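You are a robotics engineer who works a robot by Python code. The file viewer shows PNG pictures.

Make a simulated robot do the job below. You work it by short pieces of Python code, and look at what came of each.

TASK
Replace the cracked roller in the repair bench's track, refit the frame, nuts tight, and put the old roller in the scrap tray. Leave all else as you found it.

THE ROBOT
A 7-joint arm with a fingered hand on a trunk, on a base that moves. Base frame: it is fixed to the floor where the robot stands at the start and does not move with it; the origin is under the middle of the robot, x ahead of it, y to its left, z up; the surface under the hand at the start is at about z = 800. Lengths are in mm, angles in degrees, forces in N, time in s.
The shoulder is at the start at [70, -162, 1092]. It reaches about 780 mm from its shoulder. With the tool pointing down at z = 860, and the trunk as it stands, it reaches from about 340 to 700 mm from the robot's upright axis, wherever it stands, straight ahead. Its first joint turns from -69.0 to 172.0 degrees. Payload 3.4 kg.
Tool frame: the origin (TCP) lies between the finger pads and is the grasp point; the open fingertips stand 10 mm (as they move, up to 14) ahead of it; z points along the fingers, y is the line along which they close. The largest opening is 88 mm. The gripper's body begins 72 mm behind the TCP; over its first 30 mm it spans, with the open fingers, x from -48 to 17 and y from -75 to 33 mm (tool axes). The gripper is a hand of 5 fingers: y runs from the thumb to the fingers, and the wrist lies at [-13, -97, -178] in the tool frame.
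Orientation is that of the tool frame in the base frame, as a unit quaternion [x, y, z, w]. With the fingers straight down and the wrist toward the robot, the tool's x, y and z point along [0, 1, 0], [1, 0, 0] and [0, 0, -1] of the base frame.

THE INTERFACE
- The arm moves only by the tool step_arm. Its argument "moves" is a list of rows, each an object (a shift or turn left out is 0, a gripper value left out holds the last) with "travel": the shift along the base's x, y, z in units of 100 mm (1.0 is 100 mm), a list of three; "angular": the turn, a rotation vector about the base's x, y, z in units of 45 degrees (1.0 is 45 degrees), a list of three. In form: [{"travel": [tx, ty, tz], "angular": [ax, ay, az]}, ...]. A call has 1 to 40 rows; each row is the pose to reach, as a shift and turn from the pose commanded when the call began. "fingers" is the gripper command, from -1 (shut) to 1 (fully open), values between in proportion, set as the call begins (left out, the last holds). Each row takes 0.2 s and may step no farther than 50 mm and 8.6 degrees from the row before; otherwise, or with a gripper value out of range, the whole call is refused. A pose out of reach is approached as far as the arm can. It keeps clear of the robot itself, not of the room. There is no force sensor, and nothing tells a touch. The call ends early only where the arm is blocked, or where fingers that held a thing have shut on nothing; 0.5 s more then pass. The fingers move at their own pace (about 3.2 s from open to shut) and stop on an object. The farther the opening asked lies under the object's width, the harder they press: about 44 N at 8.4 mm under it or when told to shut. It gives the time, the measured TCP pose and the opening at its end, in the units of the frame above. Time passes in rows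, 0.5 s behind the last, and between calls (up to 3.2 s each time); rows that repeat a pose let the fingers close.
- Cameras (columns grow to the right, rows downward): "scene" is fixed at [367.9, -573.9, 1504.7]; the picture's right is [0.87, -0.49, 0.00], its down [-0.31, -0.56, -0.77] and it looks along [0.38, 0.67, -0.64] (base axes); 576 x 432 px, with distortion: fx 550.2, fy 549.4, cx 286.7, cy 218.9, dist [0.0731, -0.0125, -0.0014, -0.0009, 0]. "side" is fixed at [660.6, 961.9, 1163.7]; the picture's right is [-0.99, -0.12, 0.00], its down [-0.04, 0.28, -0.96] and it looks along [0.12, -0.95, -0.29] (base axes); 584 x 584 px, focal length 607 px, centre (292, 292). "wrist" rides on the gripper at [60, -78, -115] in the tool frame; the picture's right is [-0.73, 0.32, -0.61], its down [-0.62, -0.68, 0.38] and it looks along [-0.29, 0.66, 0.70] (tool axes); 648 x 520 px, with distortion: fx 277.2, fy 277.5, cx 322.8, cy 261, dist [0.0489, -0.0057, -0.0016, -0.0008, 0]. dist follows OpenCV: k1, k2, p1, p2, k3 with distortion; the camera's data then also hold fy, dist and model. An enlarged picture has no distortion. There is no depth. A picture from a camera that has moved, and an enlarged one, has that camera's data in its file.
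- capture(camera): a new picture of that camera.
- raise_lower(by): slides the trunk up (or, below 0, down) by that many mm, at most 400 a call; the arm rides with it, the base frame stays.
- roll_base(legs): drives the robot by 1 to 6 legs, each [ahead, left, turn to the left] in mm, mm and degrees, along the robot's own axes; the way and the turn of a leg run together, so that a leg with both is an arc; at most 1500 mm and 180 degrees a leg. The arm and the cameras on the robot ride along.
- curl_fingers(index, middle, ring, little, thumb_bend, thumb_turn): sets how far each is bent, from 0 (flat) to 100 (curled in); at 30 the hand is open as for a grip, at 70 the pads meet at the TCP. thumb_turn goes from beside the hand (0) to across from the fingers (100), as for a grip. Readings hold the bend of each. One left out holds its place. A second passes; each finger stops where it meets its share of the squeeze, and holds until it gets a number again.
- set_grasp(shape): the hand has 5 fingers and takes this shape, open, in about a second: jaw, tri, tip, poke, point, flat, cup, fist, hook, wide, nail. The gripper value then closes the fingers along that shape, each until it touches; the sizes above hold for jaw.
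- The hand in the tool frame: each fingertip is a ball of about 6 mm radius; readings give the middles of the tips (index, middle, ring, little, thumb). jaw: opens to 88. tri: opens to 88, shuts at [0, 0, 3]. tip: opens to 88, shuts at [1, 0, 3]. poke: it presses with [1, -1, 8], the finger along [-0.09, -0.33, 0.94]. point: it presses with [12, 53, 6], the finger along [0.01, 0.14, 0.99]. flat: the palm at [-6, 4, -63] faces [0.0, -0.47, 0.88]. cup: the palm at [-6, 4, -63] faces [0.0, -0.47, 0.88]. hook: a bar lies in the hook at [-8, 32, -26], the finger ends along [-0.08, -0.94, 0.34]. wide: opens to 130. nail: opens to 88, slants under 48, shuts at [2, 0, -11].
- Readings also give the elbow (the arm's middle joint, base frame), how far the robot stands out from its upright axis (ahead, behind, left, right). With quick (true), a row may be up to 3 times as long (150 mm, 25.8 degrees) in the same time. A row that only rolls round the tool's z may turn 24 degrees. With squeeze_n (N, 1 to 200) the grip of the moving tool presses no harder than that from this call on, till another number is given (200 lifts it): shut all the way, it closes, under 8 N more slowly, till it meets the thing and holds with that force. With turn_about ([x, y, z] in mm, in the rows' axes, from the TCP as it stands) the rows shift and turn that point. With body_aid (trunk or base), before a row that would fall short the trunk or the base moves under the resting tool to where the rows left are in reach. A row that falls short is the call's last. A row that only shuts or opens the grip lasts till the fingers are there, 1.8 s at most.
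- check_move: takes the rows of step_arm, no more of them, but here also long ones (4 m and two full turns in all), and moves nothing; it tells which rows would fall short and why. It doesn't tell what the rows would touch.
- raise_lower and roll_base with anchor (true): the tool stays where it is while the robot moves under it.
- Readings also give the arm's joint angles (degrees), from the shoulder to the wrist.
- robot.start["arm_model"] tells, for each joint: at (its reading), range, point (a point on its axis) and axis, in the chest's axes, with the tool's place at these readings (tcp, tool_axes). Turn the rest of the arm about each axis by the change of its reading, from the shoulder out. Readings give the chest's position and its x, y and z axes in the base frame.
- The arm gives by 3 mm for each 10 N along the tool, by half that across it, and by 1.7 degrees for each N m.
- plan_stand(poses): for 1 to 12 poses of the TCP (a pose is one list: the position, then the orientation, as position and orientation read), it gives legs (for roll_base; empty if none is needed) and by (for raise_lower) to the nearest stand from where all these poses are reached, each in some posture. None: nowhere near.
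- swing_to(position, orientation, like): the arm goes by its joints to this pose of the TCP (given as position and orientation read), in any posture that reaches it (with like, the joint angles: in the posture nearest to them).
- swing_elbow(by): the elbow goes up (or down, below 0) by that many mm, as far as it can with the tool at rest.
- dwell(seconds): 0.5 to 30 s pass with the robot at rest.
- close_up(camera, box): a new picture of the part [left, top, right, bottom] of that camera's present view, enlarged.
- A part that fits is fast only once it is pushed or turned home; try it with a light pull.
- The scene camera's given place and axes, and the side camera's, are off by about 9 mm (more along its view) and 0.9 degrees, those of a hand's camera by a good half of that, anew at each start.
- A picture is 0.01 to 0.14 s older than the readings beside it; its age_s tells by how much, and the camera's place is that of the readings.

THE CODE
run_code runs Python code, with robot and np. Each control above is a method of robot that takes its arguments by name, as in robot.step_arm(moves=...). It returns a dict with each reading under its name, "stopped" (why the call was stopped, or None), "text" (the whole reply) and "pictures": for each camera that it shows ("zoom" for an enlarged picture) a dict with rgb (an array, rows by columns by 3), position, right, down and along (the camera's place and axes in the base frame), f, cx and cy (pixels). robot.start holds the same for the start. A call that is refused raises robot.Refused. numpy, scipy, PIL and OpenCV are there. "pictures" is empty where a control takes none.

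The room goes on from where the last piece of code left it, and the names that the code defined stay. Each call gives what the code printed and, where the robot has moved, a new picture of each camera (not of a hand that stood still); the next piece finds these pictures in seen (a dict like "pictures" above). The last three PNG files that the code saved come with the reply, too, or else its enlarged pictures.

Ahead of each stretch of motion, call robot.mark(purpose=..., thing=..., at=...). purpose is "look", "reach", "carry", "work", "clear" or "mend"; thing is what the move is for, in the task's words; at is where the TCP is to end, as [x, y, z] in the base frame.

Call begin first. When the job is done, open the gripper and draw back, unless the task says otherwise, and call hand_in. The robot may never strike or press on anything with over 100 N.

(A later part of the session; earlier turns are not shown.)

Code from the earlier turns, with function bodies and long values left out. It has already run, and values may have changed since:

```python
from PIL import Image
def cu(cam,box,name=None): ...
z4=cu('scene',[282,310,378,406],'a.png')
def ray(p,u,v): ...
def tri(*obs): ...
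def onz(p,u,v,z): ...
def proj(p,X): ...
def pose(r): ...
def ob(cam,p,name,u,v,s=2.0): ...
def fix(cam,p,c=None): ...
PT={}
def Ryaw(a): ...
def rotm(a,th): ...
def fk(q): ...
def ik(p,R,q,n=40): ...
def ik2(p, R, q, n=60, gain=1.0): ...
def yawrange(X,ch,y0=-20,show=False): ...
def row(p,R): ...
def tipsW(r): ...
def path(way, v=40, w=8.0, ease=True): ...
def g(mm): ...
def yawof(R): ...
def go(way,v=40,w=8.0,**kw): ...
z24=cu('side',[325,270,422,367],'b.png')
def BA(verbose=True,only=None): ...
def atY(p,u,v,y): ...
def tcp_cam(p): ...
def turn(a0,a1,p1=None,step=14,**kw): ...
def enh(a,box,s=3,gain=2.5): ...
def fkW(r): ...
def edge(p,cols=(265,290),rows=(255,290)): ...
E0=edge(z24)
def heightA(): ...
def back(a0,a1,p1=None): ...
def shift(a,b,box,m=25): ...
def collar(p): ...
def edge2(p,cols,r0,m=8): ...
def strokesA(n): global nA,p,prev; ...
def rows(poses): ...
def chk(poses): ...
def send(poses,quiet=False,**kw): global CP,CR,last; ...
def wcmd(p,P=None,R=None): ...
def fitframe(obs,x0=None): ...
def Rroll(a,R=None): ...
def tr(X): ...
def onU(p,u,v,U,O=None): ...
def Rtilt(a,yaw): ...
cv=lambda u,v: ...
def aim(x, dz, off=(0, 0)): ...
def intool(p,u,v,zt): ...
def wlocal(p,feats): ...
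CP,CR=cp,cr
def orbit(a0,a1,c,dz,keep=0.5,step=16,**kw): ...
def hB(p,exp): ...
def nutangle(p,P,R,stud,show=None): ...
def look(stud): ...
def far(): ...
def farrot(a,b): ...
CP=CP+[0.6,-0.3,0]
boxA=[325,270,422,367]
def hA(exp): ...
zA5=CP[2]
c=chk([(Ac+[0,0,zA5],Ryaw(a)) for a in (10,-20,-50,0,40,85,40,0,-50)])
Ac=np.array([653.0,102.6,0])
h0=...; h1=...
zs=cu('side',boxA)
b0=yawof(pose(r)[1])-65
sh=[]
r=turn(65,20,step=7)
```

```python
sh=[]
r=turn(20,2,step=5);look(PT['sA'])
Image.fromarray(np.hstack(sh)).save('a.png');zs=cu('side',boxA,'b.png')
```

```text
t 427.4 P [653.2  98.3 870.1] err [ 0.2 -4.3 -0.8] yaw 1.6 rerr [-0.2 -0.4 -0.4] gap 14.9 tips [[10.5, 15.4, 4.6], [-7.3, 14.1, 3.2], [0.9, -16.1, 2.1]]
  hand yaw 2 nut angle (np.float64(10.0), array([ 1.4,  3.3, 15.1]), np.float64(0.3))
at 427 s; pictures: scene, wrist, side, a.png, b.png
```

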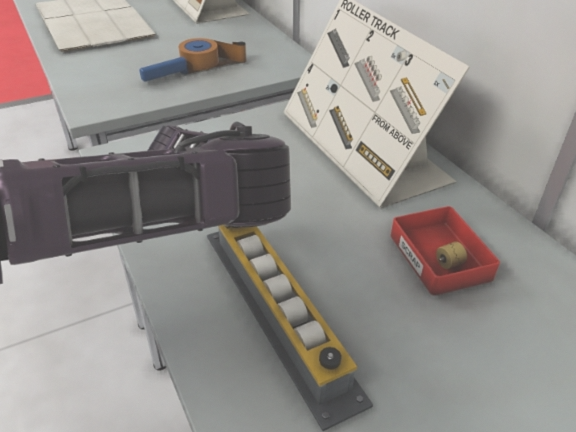

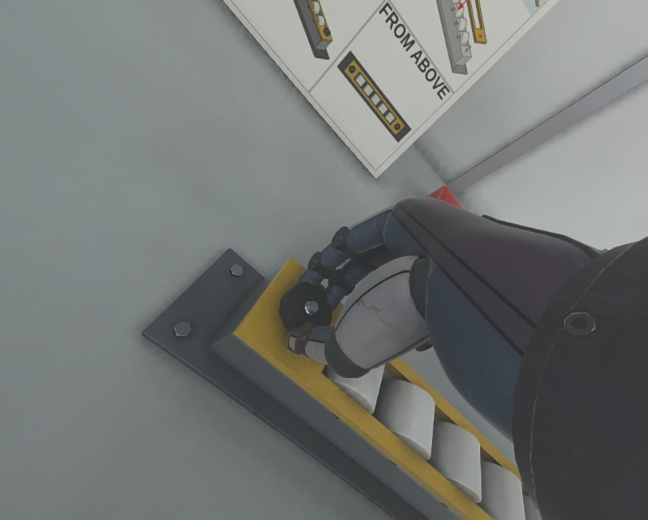

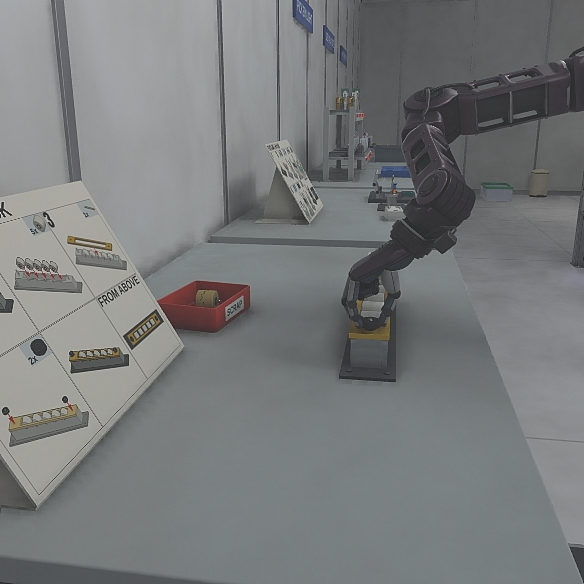

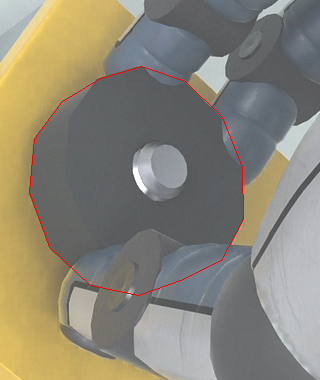

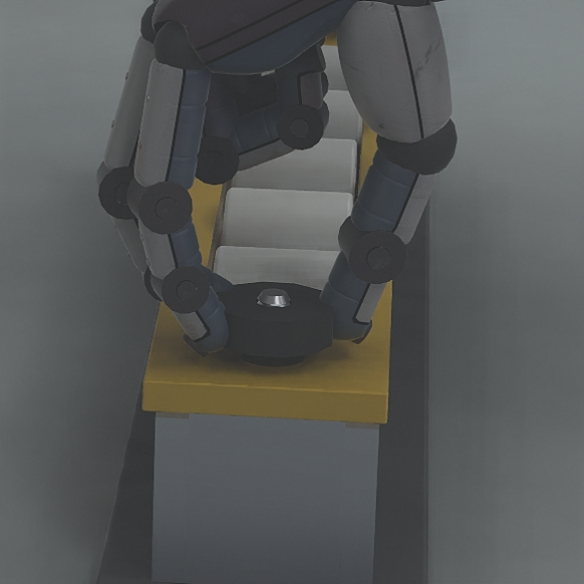

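```python
sh=[]
r=turn(2,-12,step=5);look(PT['sA'])
r=turn(-12,-26,step=5);look(PT['sA'])
Image.fromarray(np.hstack(sh)).save('a.png');zs=cu('side',boxA,'b.png')
```

```text
t 428.5 P [651.6  99.3 871.3] err [-1.4 -3.3  0.4] yaw -11.8 rerr [-0.  -0.2  0.2] gap 15.6 tips [[8.7, 16.3, 2.1], [-5.9, 15.1, 2.9], [-1.4, -16.0, 2.1]]
  hand yaw -12 nut angle (np.float64(1.5), array([ 2. ,  1.8, 15.1]), np.float64(0.31))
t 429.7 P [652.7 101.8 869.9] err [-0.3 -0.8 -1. ] yaw -25.6 rerr [-0.3 -0.3  0.4] gap 16.3 tips [[6.7, 16.8, 4.4], [-9.1, 14.8, 2.6], [-1.8, -16.5, 1.8]]
  hand yaw -26 nut angle (np.float64(17.1), array([ 2. , -0.2, 15.1]), np.float64(0.3))
at 430 s; pictures: scene, wrist, side, a.png, b.png
```

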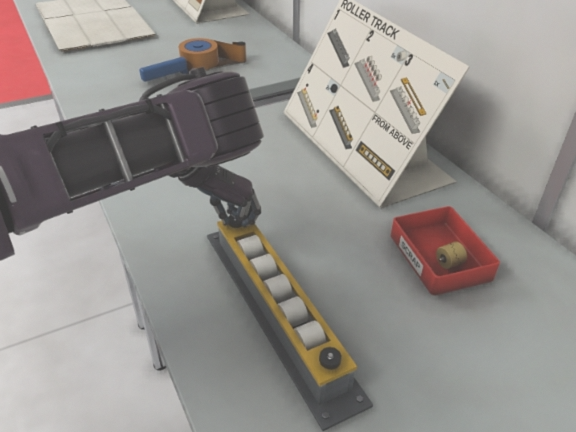

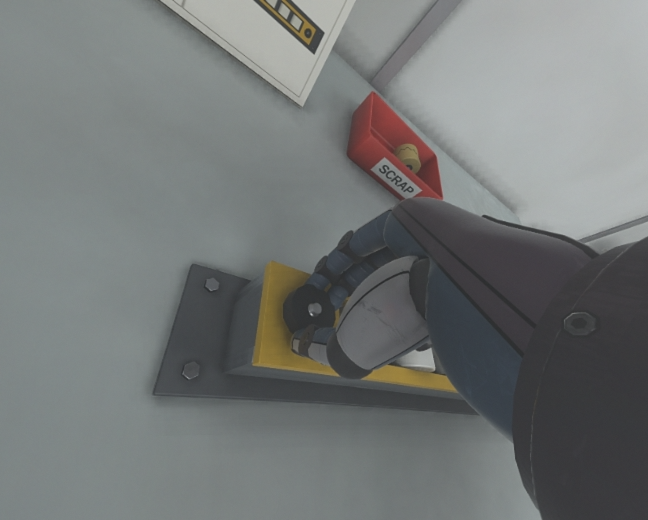

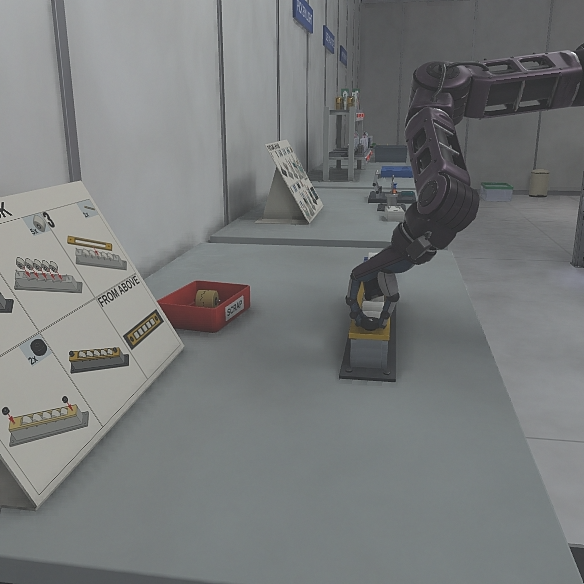

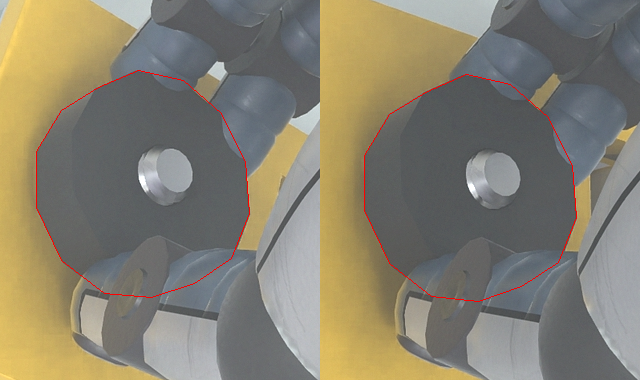

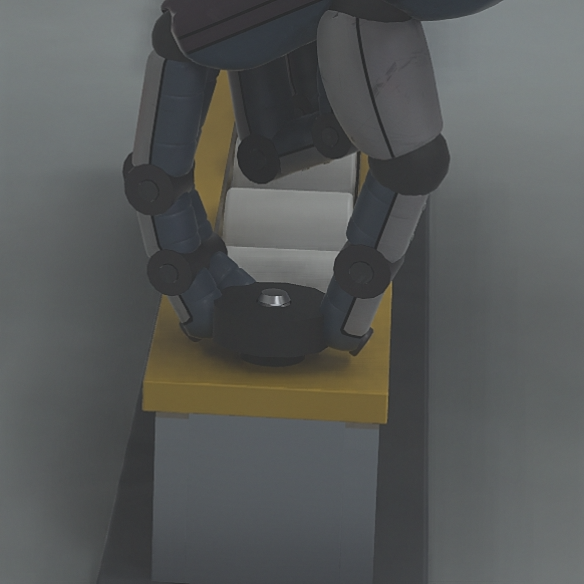

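```python
sh=[]
r=turn(-26,-38,step=5);look(PT['sA'])
r=turn(-38,-50,step=5);look(PT['sA'])
Image.fromarray(np.hstack(sh)).save('a.png');zs=cu('side',boxA,'b.png');print(hA(0))
```

```text
t 430.9 P [652.9 102.3 869.9] err [-0.1 -0.3 -1. ] yaw -37.3 rerr [ 0.1 -0.1  0.7] gap 16.0 tips [[6.7, 16.8, 4.4], [-7.5, 15.3, 3.8], [-2.6, -15.7, 2.2]]
  hand yaw -38 nut angle (np.float64(12.1), array([ 1.5, -0.9, 15.1]), np.float64(0.32))
t 432.1 P [654.9 100.9 870. ] err [ 1.9 -1.7 -0.9] yaw -49.0 rerr [-0.1 -0.1  1. ] gap 15.7 tips [[6.5, 16.7, 3.7], [-8.4, 16.7, 3.0], [-7.8, -15.9, 1.2]]
  hand yaw -50 nut angle (np.float64(7.5), array([-0.1, -1.9, 15.1]), np.float64(0.33))
-0.35908632869943063
at 432 s; pictures: scene, wrist, side, a.png, b.png
```

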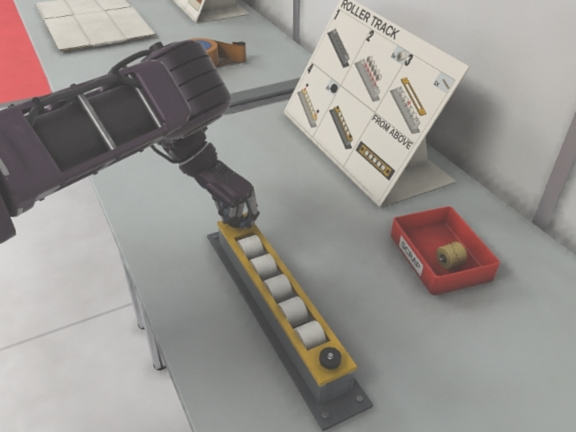

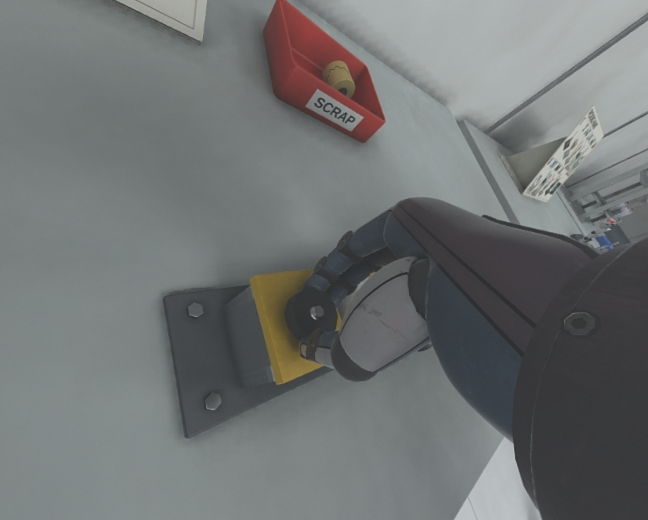

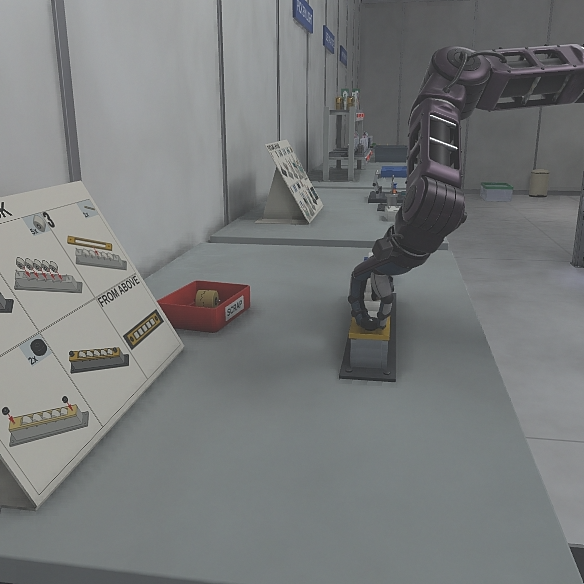

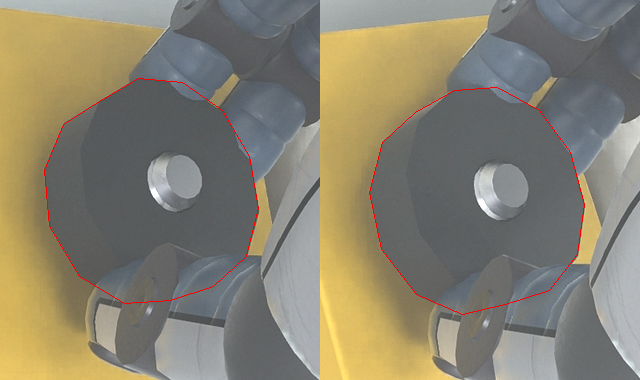

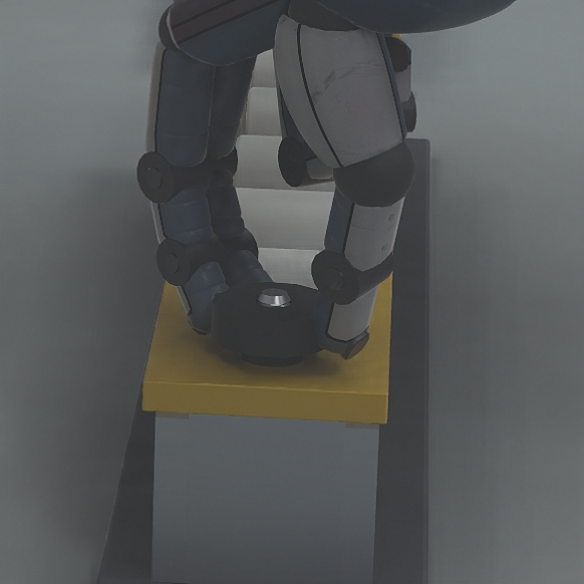

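```python
def far2(): return cu('wrist',[420,0,648,220])
fa=far2();zs0=zs
robot.mark(purpose='clear',thing='left nut of the frame',at=[600,60,1000])
send([(CP,CR)],fingers=g(46));fb=far2();print('spring back',farrot(fa,fb));sh=[];look(PT['sA']);print([round(hA(0),2) for i in range(3)])
zs=cu('side',boxA)
Image.fromarray(np.hstack([enh(z['rgb'],(200,270,340,430),2.7) for z in (z24,zs0,zs)])).save('b.png')
zc=cu('scene',[282,310,378,406]);Image.fromarray(np.hstack([enh(z['rgb'],(225,150,355,290),4,2.2) for z in (z4,zc)])).save('c.png')
```

```text
t 433.6 P [654.1 103.  870.1] err [ 1.1  0.4 -0.8] yaw -50.0 rerr [ 0.  0. -0.] gap 46.5 tips [[7.2, 29.2, 3.1], [-9.3, 28.8, 3.0], [1.0, -29.9, 2.2]]
spring back [-0.84 -0.81  3.14]
  hand yaw -50 nut angle (np.float64(8.6), array([ 0.1, -2.8, 15.1]), np.float64(0.55))
[np.float64(-0.15), np.float64(-0.15), np.float64(-0.15)]
at 434 s; pictures: scene, wrist, side, b.png, c.png
```

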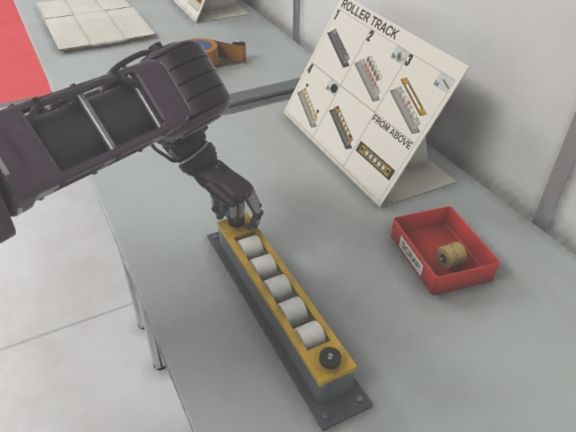

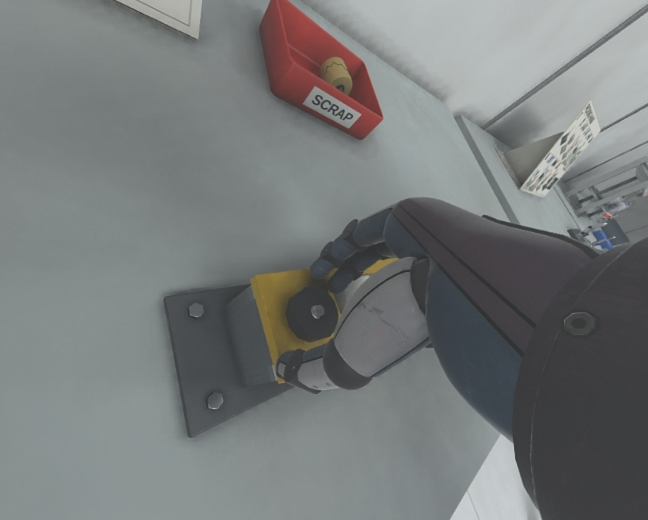

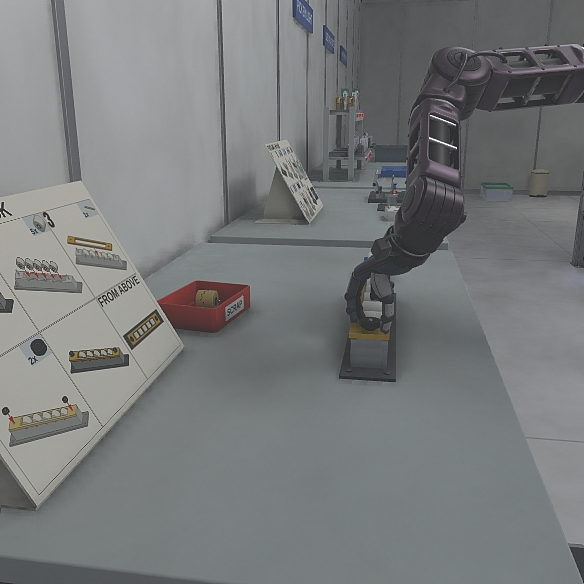

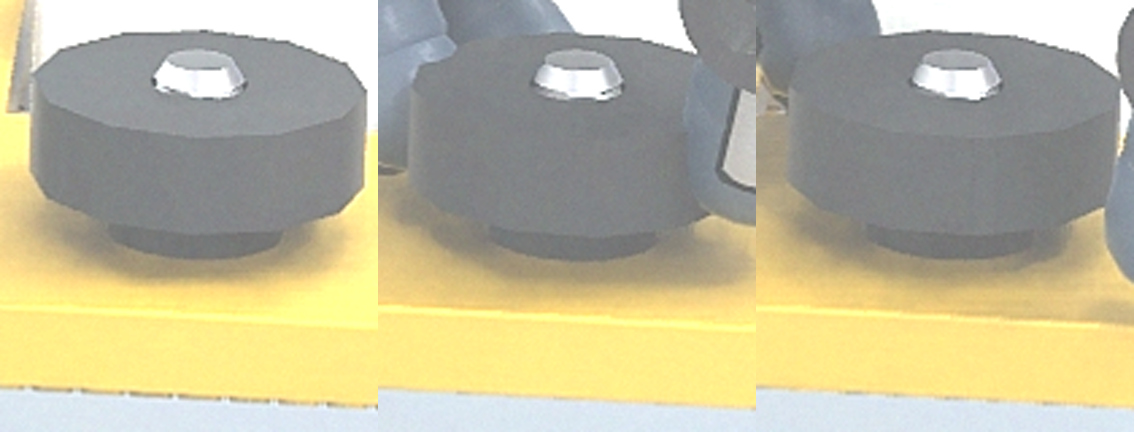

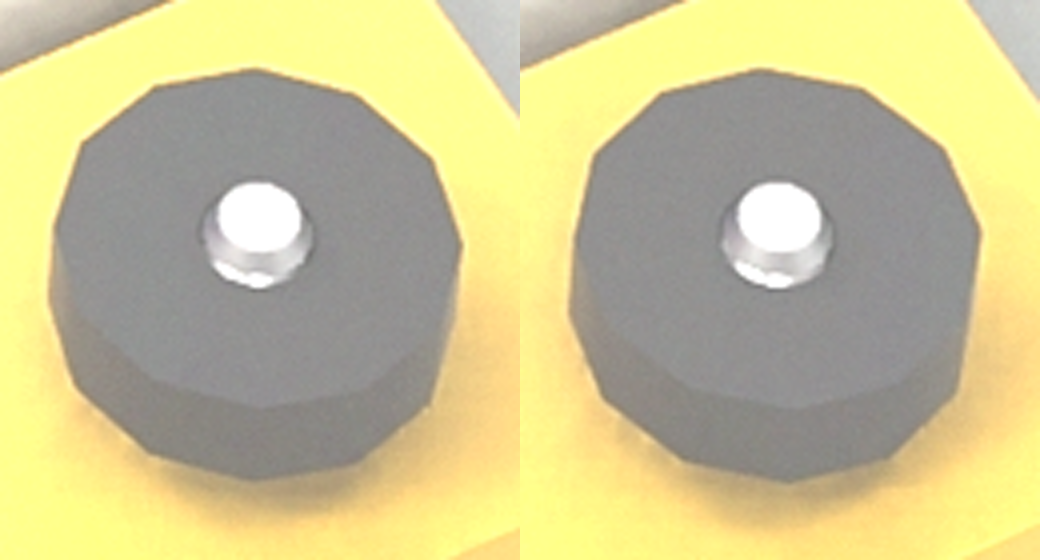

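```python
robot.mark(purpose='work',thing='left nut of the frame',at=[653.5,102.3,871])
r=turn(-50,-10,p1=np.array([652.6,102.2,871.0]),step=20,fingers=g(38))
sh=[];look(PT['sA']);print('h',round(hA(0),2))
send([(CP,CR)],fingers=-1,squeeze_n=18);look(PT['sA']);print('h',round(hA(0),2))
turn(-10,-20,step=5);look(PT['sA']);print('h',round(hA(0),2))
turn(-20,-30,step=5);look(PT['sA']);print('h',round(hA(0),2))
Image.fromarray(np.hstack(sh)).save('a.png')
```

```text
t 434.7 P [653.8 102.5 870.3] err [ 1.2  0.3 -0.7] yaw -10.0 rerr [0. 0. 0.] gap 37.9 tips [[7.1, 24.6, 4.8], [-8.4, 25.4, 2.6], [-0.1, -27.6, 2.5]]
  hand yaw -10 nut angle (np.float64(10.0), array([ 1. , -1.7, 15.2]), np.float64(0.5))
h -0.17
t 436.3 P [654.3 102.7 869.8] err [ 1.7  0.5 -1.2] yaw -10.1 rerr [ 0.2 -0.  -0.1] gap 20.0 tips [[8.3, 15.9, 4.0], [-7.2, 17.3, 3.1], [-0.4, -18.4, 2.5]]
  hand yaw -10 nut angle (np.float64(10.0), array([ 0.9, -2.2, 15.1]), np.float64(0.23))
h -0.3
t 437.4 P [654.3 102.9 869.7] err [ 1.7  0.7 -1.3] yaw -19.7 rerr [-0.   0.3  0.3] gap 19.4 tips [[9.2, 14.7, 2.4], [-8.8, 16.7, 2.4], [-1.9, -17.0, 1.9]]
  hand yaw -20 nut angle (np.float64(9.2), array([ 0.6, -2.8, 15.1]), np.float64(0.25))
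h -0.3
t 438.4 P [654.  102.6 869.6] err [ 1.4  0.4 -1.4] yaw -29.7 rerr [0.1 0.1 0.3] gap 18.9 tips [[9.3, 16.3, 4.0], [-8.2, 15.8, 3.5], [-4.5, -17.4, 1.9]]
  hand yaw -30 nut angle (np.float64(8.7), array([ 0.6, -2.9, 15.2]), np.float64(0.3))
h -0.3
at 438 s; pictures: scene, wrist, side, a.png
```

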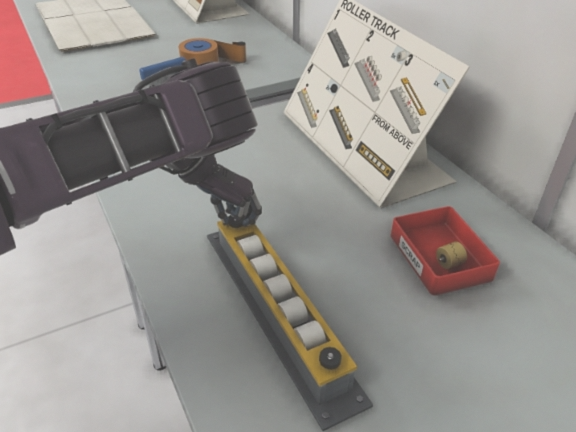

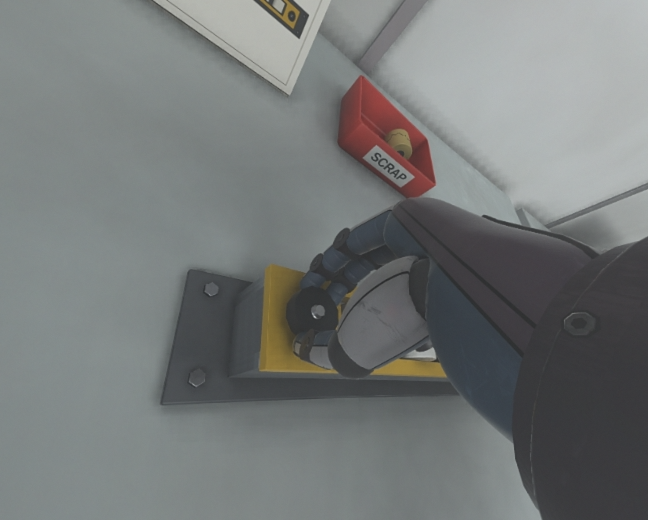

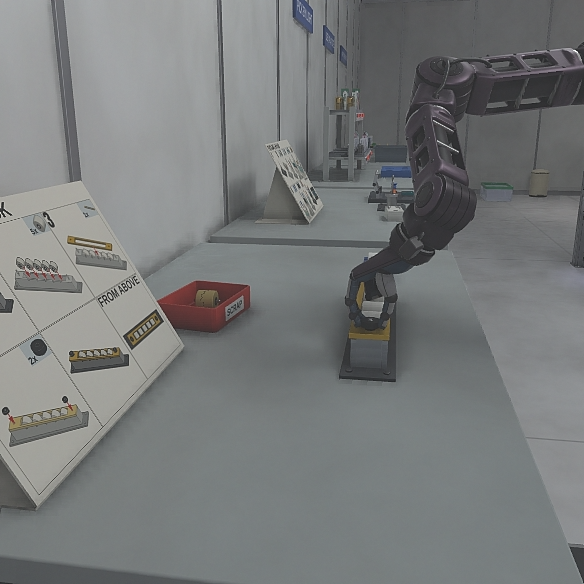

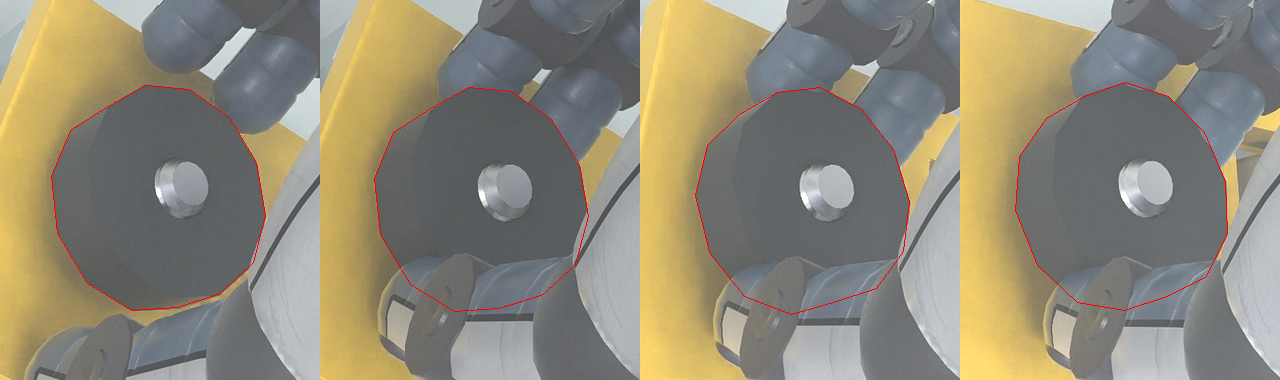

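```python
END=np.array([600,130,1000.])
robot.mark(purpose='clear',thing='left nut of the frame',at=list(END))
send([(CP,CR)],fingers=g(46));sh=[];look(PT['sA'])
way=[(CP+[0,0,35],CR),(END,Ryaw(10))]
c=chk(way);print(c)
if c.startswith('every'): r=go(way,v=35,fingers=1,squeeze_n=200)
za=cu('side',[320,245,420,390],'a.png');zb=cu('scene',[190,195,510,432],'b.png');zc=cu('wrist',[150,230,480,520],'c.png')
```

```text
t 439.9 P [654.  102.8 870.4] err [ 1.4  0.6 -0.6] yaw -30.0 rerr [0.  0.2 0. ] gap 45.9 tips [[8.7, 28.6, 3.3], [-7.1, 29.5, 3.3], [0.1, -30.2, 1.9]]
  hand yaw -30 nut angle (np.float64(9.1), array([ 1.5, -3.2, 15.2]), np.float64(0.57))
every row is in reach
t 441.9 P [599.7 129.6 996.8] err [-0.3 -0.4 -3.2] yaw 10.3 rerr [-0.3 -0.2  0.3] gap 82.6 tips [[6.9, 49.9, 2.2], [-7.5, 50.0, 2.9], [0.1, -49.6, 0.7]]
at 442 s; pictures: scene, wrist, side, a.png, b.png, c.png
```

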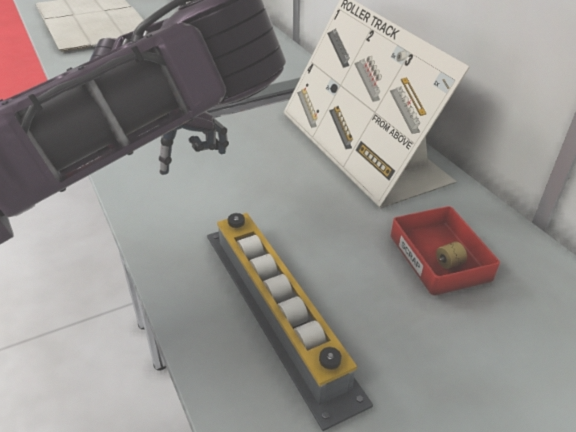

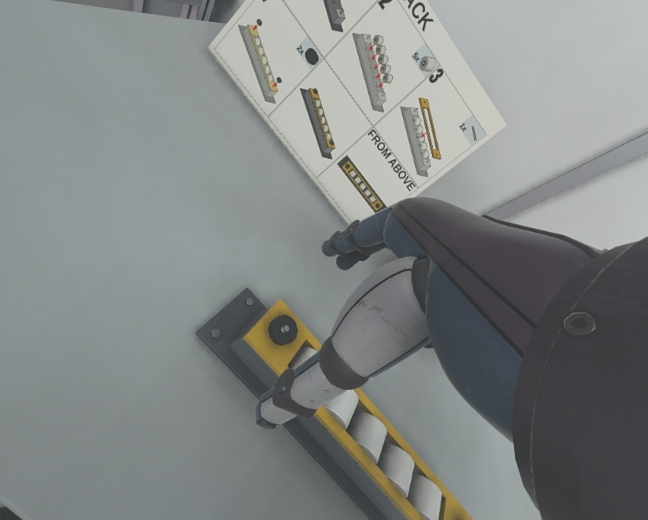

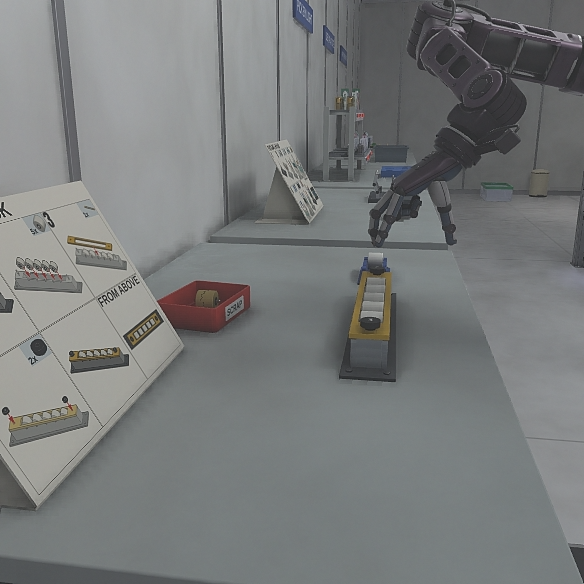

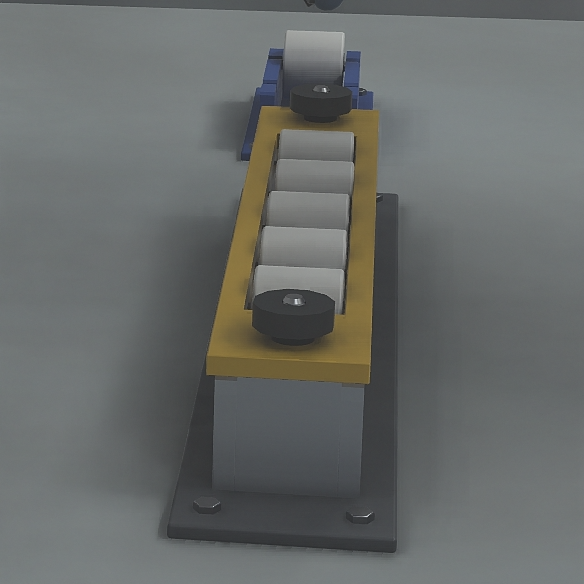

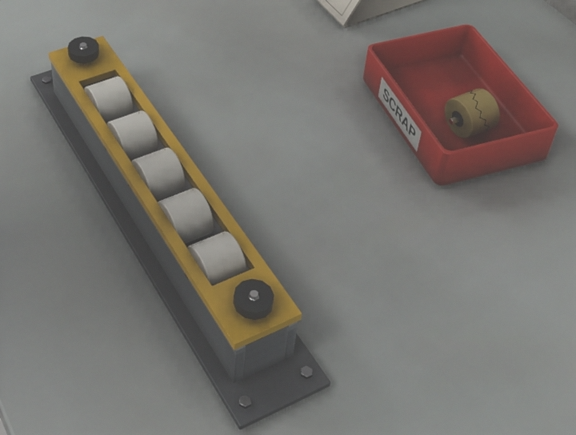

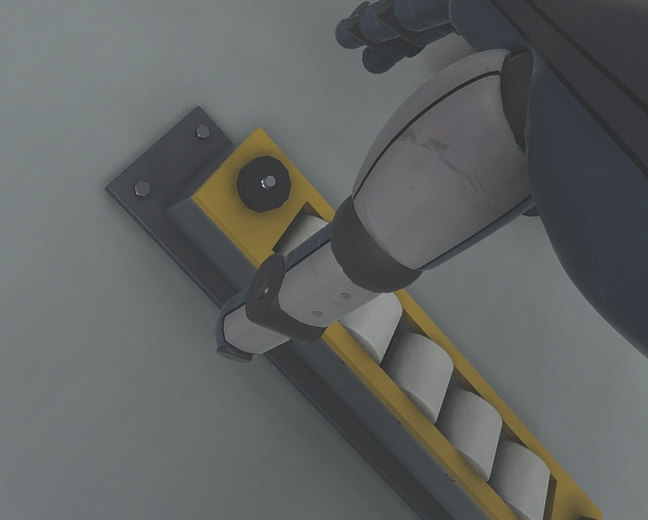

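Request:
hand_in()

```text
Handed in.
```

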